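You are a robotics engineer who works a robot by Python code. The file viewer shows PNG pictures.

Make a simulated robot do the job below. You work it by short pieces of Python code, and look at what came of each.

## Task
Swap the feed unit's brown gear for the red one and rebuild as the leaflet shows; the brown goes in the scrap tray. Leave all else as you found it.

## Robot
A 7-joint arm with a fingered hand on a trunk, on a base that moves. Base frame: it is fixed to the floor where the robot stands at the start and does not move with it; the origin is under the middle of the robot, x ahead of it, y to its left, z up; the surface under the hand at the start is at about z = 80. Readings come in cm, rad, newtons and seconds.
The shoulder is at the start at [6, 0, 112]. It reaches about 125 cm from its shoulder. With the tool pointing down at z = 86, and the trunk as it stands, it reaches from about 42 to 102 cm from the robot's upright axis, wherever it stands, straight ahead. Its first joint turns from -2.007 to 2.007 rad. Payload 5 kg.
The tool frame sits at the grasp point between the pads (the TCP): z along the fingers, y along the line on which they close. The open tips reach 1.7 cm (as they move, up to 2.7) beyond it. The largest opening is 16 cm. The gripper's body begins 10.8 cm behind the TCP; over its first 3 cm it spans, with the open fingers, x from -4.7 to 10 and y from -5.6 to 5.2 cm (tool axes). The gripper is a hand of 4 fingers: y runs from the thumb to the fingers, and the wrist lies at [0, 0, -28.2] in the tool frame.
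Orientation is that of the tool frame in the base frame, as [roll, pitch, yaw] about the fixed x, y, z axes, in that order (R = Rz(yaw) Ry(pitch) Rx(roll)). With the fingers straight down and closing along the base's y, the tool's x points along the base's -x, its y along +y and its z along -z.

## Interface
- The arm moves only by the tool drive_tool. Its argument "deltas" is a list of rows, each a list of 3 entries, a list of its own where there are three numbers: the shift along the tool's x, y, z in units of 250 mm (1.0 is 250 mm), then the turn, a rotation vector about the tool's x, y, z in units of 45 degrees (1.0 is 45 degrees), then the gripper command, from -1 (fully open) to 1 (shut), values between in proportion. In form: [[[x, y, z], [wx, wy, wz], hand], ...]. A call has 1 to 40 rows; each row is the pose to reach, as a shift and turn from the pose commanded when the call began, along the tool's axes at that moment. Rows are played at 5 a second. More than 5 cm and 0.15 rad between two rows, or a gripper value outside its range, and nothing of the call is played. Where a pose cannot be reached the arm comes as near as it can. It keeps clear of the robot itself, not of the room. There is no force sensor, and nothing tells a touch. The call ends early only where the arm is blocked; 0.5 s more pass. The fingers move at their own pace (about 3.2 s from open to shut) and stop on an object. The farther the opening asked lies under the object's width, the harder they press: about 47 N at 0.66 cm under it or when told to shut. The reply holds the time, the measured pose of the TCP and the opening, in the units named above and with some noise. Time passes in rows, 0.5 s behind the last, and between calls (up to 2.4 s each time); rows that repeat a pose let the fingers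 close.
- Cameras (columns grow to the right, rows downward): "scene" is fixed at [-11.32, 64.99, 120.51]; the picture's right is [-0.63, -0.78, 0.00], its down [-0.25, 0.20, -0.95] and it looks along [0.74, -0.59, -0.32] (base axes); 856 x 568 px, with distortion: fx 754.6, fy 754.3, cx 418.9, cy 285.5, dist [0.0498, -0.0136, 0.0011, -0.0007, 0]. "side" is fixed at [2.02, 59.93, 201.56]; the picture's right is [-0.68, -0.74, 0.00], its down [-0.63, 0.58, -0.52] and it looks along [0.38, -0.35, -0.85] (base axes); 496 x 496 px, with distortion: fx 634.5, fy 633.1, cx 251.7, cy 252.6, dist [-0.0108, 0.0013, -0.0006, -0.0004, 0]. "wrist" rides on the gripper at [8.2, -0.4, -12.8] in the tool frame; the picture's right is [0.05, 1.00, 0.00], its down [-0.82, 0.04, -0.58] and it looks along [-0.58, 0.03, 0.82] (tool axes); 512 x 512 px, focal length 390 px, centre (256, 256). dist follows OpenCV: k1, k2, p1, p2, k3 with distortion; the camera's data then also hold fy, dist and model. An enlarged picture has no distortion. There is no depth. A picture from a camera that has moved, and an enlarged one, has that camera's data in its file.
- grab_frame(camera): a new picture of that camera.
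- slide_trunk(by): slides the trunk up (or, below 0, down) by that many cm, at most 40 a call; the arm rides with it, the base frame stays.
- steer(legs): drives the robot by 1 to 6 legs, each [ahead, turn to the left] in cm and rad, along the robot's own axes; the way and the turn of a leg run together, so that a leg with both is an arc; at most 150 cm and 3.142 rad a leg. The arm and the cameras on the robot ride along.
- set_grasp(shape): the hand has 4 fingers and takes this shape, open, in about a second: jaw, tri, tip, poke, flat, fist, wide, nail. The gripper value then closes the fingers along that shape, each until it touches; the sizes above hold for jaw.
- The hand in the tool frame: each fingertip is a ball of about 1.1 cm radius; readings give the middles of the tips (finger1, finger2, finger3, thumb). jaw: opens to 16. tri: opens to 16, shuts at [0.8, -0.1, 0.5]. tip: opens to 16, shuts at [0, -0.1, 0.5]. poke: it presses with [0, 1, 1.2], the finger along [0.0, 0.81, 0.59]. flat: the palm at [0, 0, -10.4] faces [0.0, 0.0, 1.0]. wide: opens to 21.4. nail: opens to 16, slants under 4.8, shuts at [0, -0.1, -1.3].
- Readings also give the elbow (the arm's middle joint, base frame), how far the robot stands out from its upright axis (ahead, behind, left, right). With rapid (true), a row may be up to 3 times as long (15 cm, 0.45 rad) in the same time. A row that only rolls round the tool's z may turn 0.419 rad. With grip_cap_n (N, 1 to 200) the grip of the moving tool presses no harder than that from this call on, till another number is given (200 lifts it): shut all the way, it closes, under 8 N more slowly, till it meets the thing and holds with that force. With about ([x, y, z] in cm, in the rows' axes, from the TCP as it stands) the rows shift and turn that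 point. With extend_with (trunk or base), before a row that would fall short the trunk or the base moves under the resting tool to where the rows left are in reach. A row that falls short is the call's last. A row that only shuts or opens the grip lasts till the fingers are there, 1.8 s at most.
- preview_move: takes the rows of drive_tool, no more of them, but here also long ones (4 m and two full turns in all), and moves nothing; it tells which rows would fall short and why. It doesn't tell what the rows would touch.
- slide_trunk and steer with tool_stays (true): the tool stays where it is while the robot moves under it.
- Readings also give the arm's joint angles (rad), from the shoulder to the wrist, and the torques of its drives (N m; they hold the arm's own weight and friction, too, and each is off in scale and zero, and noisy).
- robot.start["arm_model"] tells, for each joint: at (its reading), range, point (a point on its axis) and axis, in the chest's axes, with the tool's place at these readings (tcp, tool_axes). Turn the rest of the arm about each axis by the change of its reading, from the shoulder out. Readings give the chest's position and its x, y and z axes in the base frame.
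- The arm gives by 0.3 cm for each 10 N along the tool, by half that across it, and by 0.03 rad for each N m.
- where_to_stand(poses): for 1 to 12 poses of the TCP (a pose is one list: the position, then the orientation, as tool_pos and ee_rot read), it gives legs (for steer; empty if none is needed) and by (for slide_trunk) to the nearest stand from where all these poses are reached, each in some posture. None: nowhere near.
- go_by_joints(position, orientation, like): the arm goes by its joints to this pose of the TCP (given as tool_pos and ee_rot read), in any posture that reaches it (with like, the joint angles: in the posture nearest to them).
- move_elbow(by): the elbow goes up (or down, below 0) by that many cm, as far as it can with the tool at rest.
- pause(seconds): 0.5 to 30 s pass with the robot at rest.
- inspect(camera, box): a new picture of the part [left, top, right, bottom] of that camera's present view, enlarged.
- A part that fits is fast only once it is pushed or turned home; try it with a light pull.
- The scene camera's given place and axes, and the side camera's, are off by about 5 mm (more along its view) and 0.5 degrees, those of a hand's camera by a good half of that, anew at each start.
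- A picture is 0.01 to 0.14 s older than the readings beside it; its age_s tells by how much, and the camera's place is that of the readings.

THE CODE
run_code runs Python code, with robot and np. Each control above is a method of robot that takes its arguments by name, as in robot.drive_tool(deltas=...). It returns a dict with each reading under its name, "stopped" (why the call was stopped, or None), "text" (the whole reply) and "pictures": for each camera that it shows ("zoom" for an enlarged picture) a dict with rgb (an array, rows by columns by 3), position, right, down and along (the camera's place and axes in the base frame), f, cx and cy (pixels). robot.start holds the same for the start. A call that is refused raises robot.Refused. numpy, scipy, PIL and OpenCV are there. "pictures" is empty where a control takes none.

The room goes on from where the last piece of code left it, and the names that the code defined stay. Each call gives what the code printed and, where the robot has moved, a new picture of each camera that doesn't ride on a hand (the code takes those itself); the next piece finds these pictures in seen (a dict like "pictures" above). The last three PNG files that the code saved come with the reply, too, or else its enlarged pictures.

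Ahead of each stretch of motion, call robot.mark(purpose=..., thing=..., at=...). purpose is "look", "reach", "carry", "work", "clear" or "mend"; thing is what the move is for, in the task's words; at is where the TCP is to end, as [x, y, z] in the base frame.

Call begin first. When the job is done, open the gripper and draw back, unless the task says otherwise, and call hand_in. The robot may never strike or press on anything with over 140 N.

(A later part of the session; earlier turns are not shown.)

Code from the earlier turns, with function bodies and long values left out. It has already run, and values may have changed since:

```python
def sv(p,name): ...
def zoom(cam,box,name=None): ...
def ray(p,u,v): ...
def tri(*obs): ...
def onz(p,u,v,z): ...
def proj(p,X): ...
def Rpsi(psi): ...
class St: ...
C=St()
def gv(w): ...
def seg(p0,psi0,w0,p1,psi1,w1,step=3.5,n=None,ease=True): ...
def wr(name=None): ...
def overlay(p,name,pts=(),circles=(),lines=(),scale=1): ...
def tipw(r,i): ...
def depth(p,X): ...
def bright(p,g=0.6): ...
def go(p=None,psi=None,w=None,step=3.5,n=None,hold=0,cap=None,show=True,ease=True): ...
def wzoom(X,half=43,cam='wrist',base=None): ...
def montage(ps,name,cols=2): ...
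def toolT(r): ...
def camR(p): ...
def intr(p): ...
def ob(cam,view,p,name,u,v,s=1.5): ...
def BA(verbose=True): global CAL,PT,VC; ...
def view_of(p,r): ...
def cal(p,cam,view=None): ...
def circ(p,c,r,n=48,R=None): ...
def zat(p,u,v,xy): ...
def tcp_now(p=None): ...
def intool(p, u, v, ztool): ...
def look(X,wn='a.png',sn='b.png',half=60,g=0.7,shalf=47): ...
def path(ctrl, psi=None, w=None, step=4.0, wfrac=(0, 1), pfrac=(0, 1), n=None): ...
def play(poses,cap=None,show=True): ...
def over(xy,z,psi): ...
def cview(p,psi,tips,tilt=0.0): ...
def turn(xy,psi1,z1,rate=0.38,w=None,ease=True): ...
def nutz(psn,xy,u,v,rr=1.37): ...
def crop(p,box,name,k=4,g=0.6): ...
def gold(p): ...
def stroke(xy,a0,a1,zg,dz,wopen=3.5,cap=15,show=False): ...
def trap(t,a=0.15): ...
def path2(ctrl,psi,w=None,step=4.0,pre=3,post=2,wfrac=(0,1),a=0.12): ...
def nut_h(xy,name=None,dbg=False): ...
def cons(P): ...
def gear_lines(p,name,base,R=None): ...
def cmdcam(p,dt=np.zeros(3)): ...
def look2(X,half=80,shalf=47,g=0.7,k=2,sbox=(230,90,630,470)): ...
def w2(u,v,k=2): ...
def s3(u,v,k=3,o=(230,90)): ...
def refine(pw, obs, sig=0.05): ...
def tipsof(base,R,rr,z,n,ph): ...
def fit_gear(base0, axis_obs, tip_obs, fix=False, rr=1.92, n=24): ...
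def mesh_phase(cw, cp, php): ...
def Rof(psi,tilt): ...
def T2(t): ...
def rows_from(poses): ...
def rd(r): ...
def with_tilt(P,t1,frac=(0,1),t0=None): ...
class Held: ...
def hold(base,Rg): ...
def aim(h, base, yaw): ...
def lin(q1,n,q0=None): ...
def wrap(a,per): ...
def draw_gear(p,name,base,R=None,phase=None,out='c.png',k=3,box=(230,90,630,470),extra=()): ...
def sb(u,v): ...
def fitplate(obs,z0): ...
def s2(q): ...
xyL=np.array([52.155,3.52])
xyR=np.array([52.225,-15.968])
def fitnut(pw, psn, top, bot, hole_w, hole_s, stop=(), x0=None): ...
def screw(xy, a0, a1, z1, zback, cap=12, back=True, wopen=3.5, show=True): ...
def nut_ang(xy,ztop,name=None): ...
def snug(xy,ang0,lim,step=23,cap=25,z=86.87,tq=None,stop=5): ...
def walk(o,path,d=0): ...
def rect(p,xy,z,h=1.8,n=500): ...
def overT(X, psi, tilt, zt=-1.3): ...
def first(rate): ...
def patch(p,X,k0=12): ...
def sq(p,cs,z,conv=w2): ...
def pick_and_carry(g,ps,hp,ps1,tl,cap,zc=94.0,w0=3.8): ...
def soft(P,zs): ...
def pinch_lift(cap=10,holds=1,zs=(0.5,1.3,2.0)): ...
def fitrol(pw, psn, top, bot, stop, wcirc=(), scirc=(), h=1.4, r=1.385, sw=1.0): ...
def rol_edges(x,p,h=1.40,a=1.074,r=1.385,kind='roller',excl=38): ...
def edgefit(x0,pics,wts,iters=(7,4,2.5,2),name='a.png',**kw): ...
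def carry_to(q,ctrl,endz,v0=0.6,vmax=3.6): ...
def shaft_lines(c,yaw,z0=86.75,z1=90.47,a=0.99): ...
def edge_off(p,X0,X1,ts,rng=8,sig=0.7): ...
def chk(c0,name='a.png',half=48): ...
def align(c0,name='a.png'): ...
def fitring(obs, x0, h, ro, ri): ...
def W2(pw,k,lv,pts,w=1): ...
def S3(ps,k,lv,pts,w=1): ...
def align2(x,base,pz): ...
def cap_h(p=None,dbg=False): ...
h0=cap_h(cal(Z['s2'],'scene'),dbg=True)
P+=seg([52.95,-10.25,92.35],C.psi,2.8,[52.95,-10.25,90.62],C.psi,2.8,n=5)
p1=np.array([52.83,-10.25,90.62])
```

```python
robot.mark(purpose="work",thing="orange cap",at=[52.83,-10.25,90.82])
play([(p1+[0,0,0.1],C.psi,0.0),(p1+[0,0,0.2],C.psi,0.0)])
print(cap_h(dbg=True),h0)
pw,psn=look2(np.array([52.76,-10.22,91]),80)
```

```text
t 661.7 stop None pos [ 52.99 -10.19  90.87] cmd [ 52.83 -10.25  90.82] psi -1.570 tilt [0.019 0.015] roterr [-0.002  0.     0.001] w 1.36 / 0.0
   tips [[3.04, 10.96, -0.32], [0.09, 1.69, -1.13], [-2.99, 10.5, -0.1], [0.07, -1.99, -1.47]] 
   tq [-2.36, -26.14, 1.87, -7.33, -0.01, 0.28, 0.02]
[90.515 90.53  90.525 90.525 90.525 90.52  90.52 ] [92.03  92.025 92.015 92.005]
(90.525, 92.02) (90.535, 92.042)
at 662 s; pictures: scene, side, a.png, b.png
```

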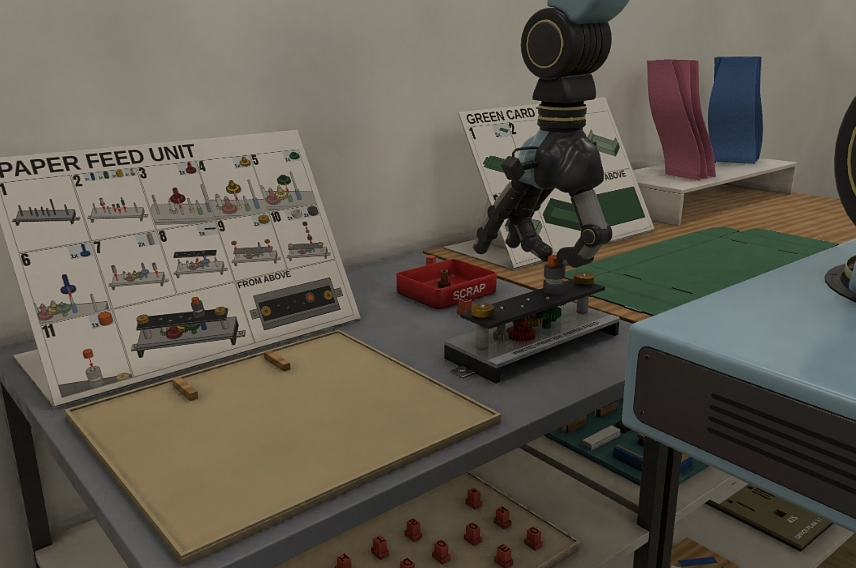

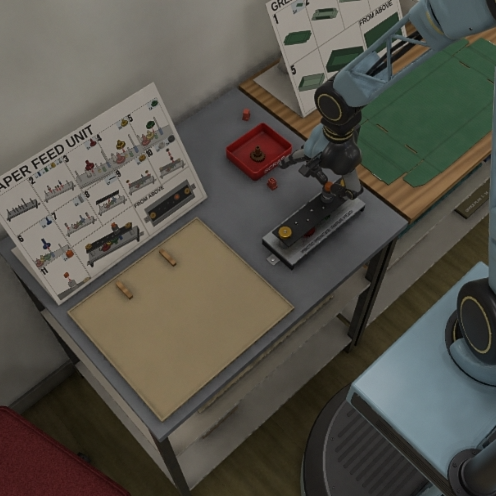

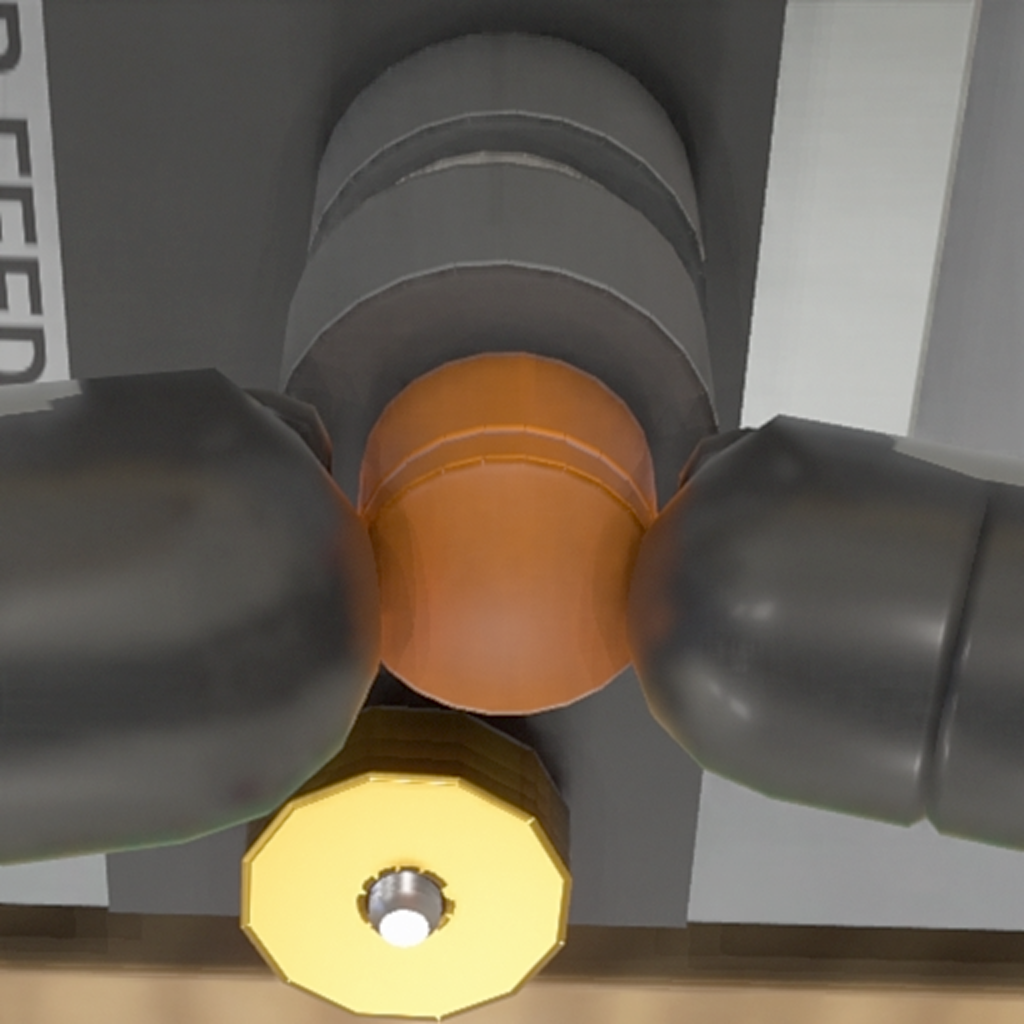

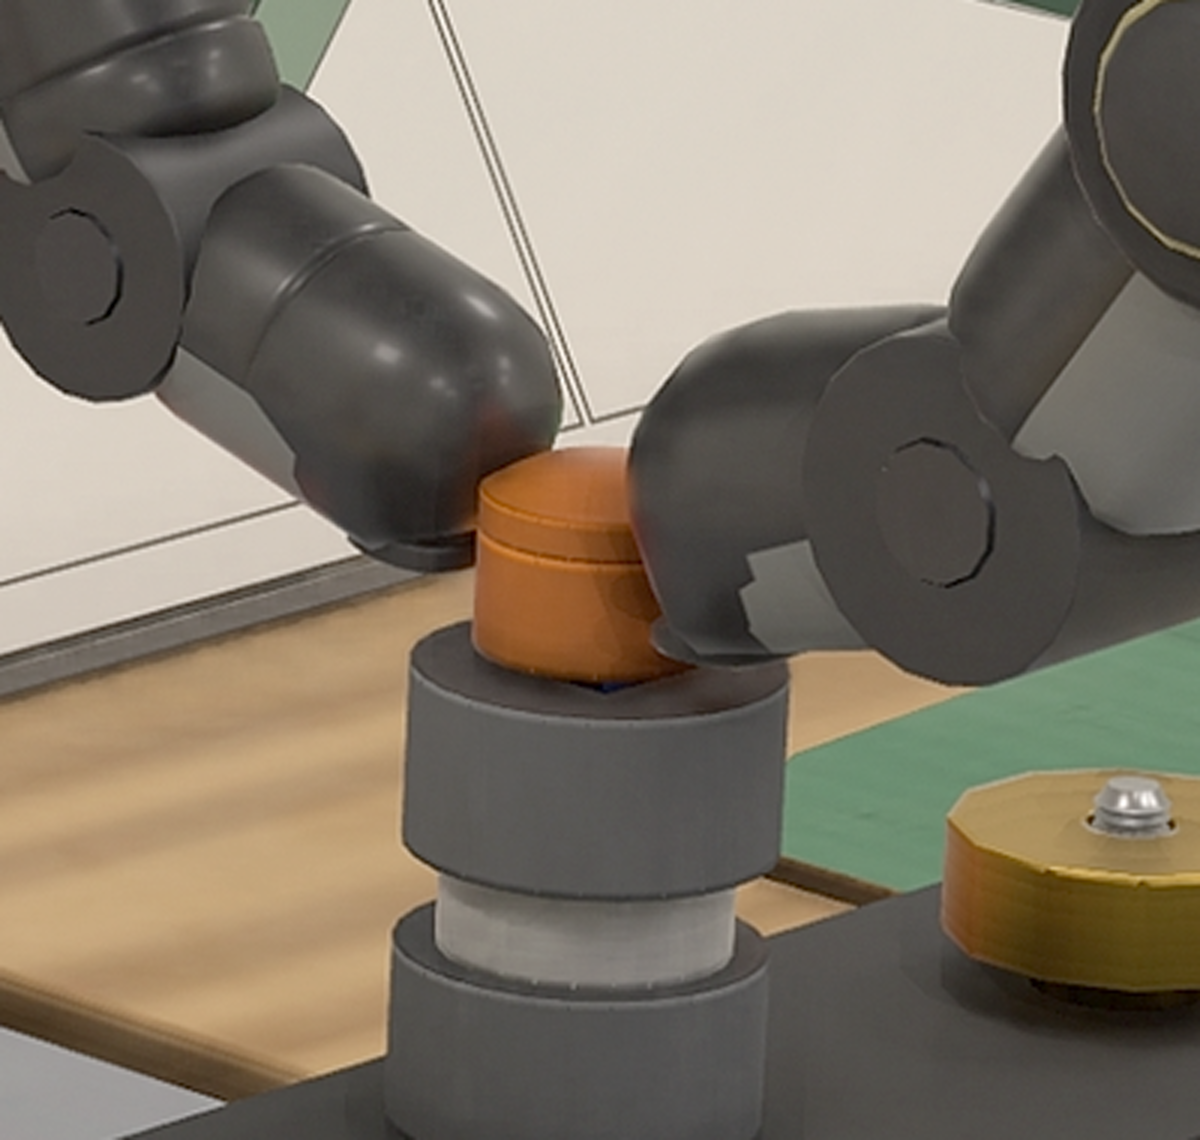

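```python
robot.mark(purpose="clear",thing="orange cap",at=[48,-6,106])
P=[(C.p.copy(),C.psi,3.2)]
P+=path([[52.83,-10.25,99],[48,-6,106]],w=16,wfrac=(0,1))
P=[P[0]]+[(p,ps,max(3.2,w)) for p,ps,w in P[1:]]
play(P,cap=200)
print(cap_h(dbg=True),h0, nut_h(xyL), nut_h(xyR))
from PIL import Image
r=robot.inspect(camera='scene',box=[430,235,630,385]); Image.fromarray(np.asarray(r['pictures']['zoom']['rgb'])).save('a.png')
r=robot.inspect(camera='scene',box=[120,260,355,370]); Image.fromarray(np.asarray(r['pictures']['zoom']['rgb'])).save('b.png')
r=robot.inspect(camera='side',box=[215,100,385,280]); Image.fromarray(np.asarray(r['pictures']['zoom']['rgb'])).save('c.png')
```

```text
t 665.0 stop None pos [ 48.01  -5.91 106.06] cmd [ 48.  -6. 106.] psi -1.570 tilt [0.019 0.015] roterr [-0.004  0.    -0.   ] w 6.02 / 16.0
   tips [[3.03, 12.54, -1.47], [-0.01, 4.6, 0.38], [-3.0, 12.37, -1.45], [-0.01, -4.78, 0.11]] 
   tq [-2.23, -15.02, 0.18, -12.7, -0.01, -0.28, -0.01]
[90.525 90.53  90.53  90.53  90.525 90.52  90.52 ] [92.035 92.035 92.035 92.03 ]
(90.525, 92.035) (90.535, 92.042) 87.18 87.16
at 666 s; pictures: scene, side, a.png, b.png, c.png
```

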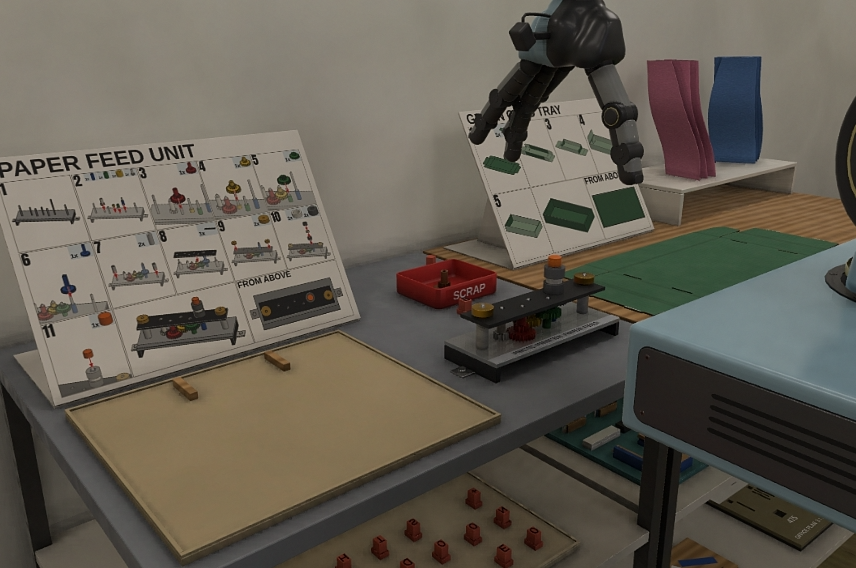

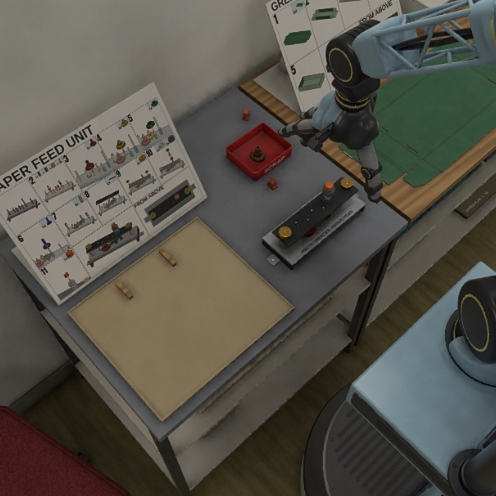

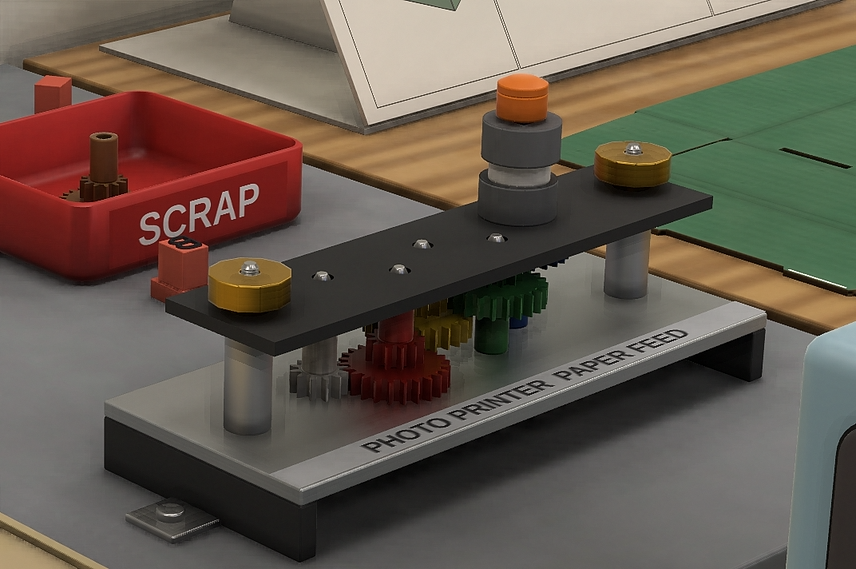

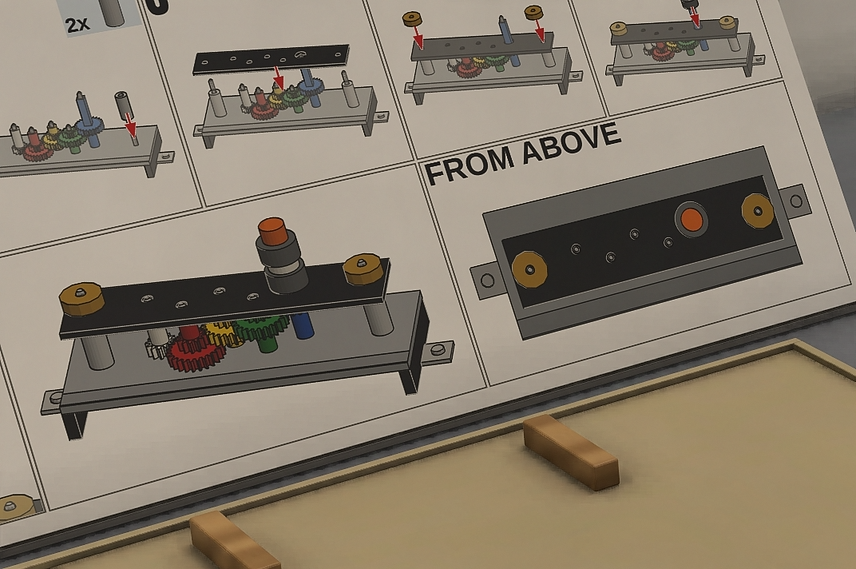

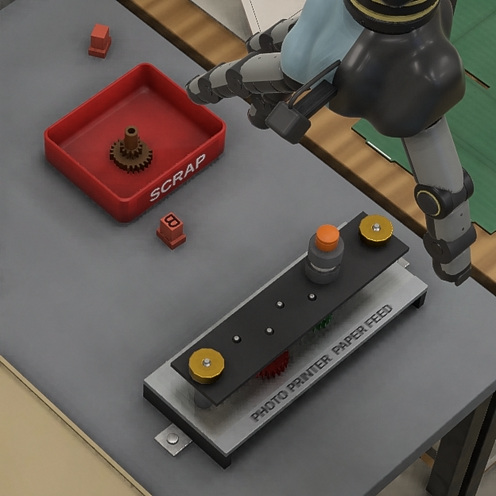

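```python
import cv2
for cam,fn in (('scene','a.png'),('side','b.png')):
    a=np.asarray(robot.start['pictures'][cam]['rgb']).astype(float); b=np.asarray(robot.grab_frame(camera=cam)['pictures'][cam]['rgb']).astype(float)
    d=np.abs(cv2.GaussianBlur(a,(0,0),1)-cv2.GaussianBlur(b,(0,0),1)*a.mean()/b.mean()).max(2)
    dd=np.repeat(np.clip(d*5,0,255)[...,None],3,2)
    im=np.concatenate([a,b,dd],0 if cam=='scene' else 1).astype(np.uint8)
    Image.fromarray(im).save(fn)
r=robot.grab_frame(camera='wrist'); Image.fromarray(np.asarray(r['pictures']['wrist']['rgb'])).resize((1024,1024)).save('c.png'); print(r['text'])
```

```text
taken
at 666 s; pictures: a.png, b.png, c.png
```

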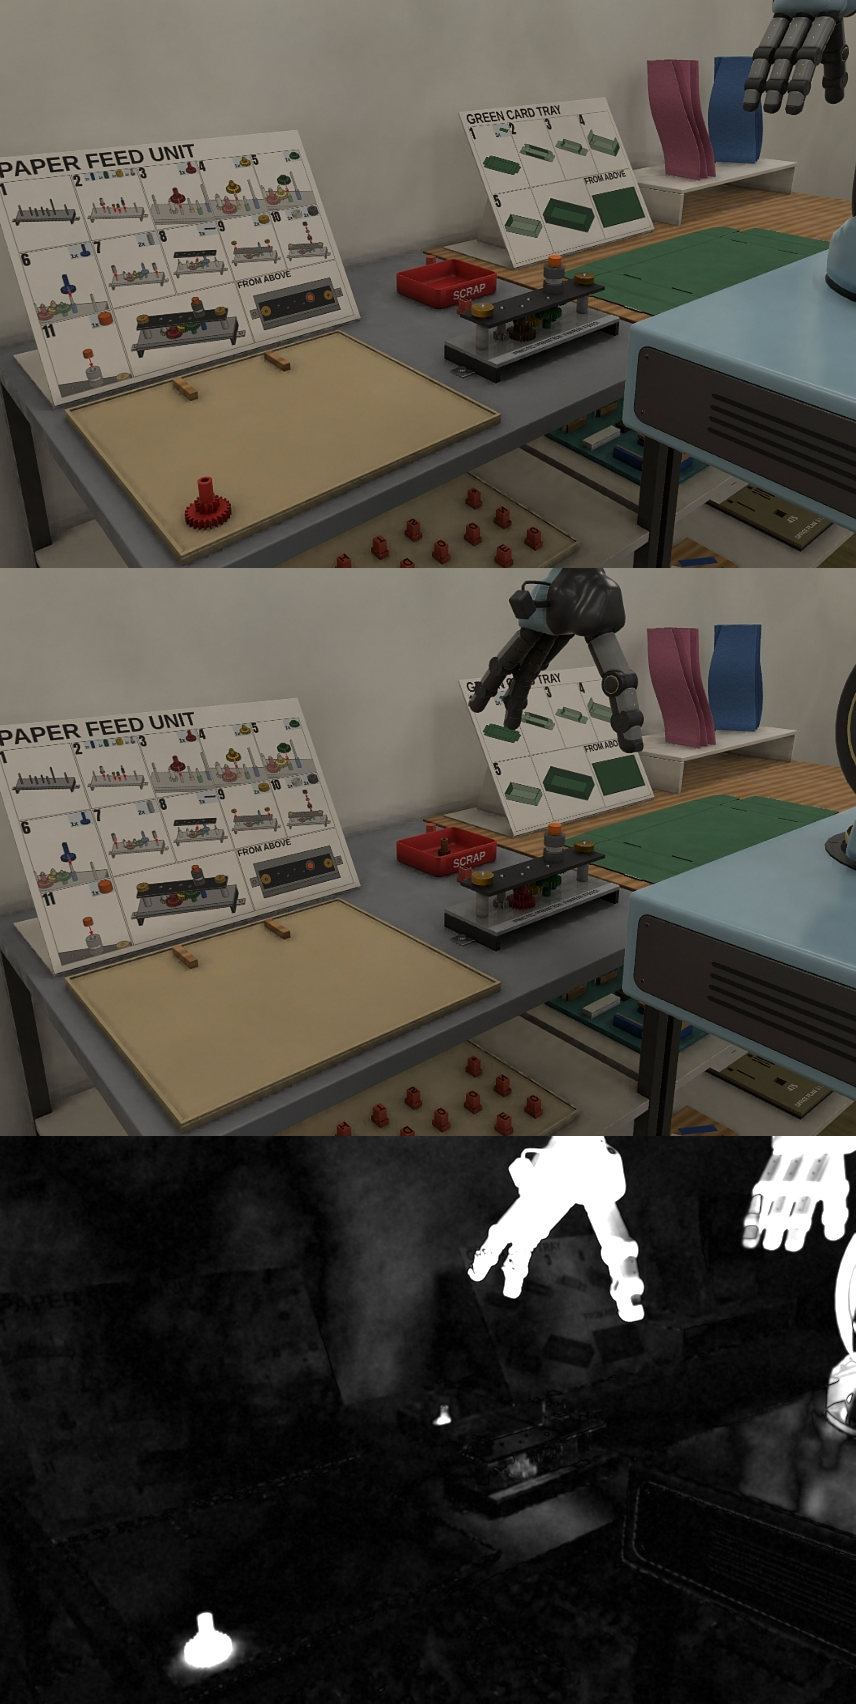

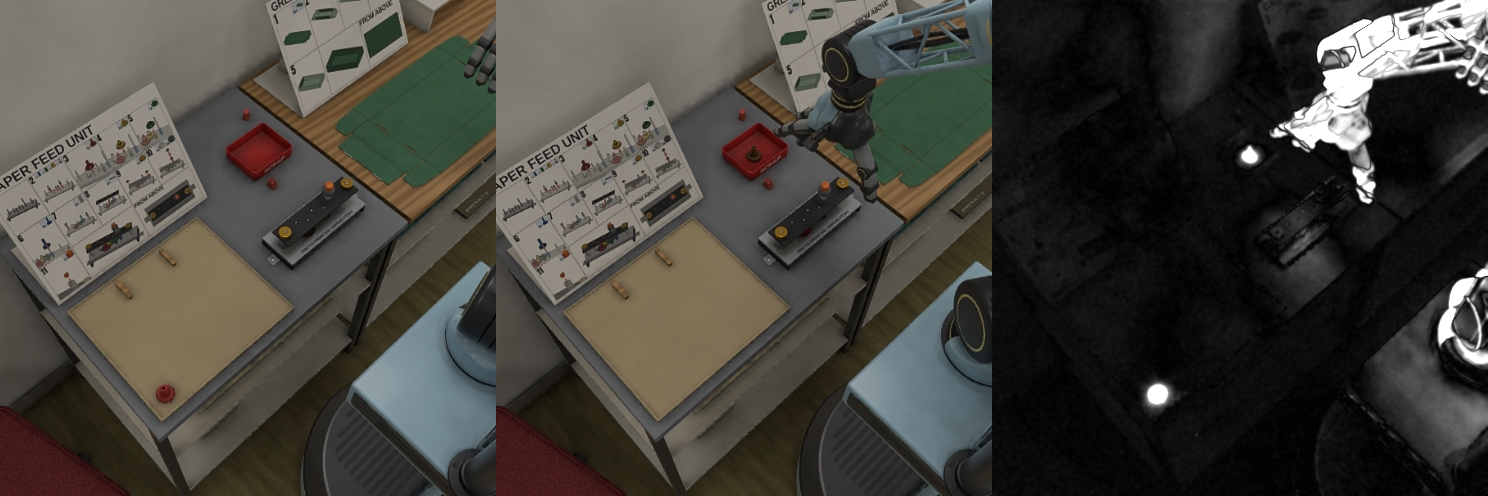

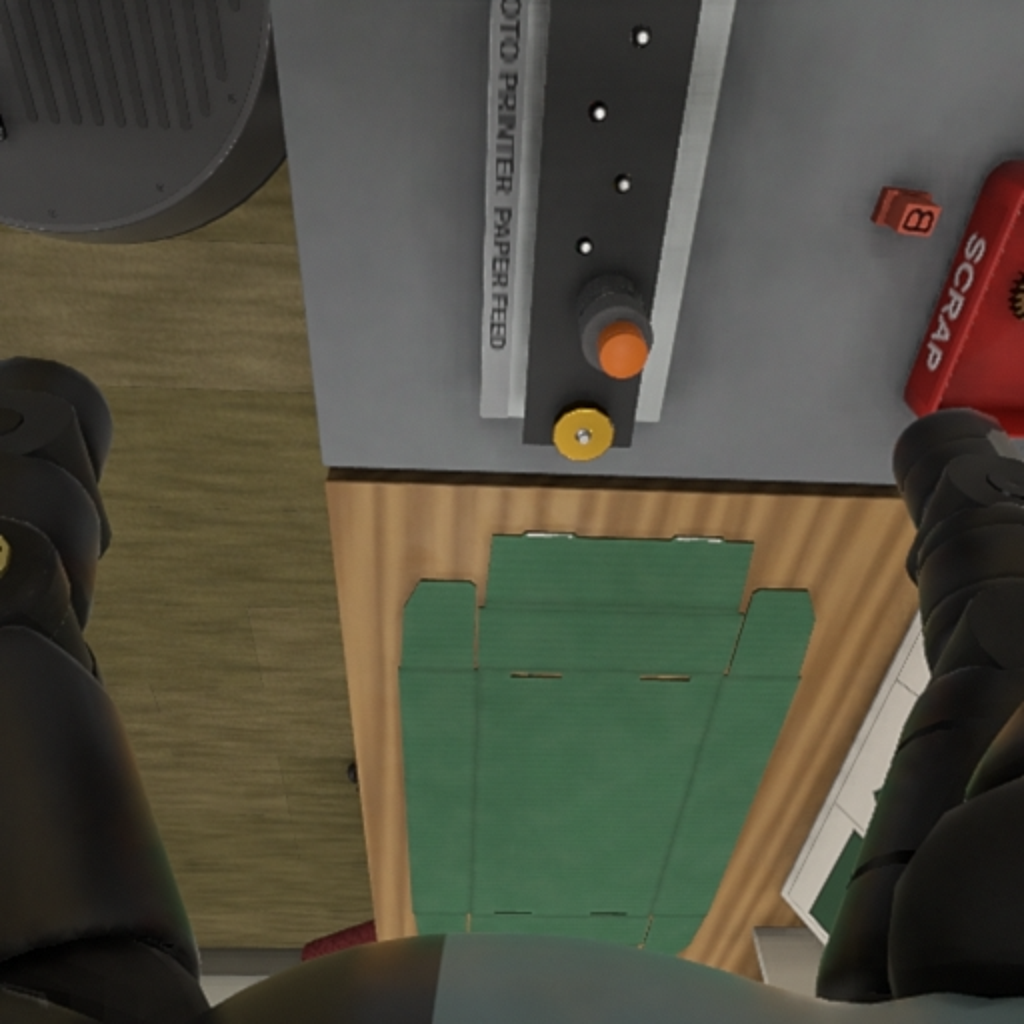

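Request:
hand_in()

```text
Handed in.
```

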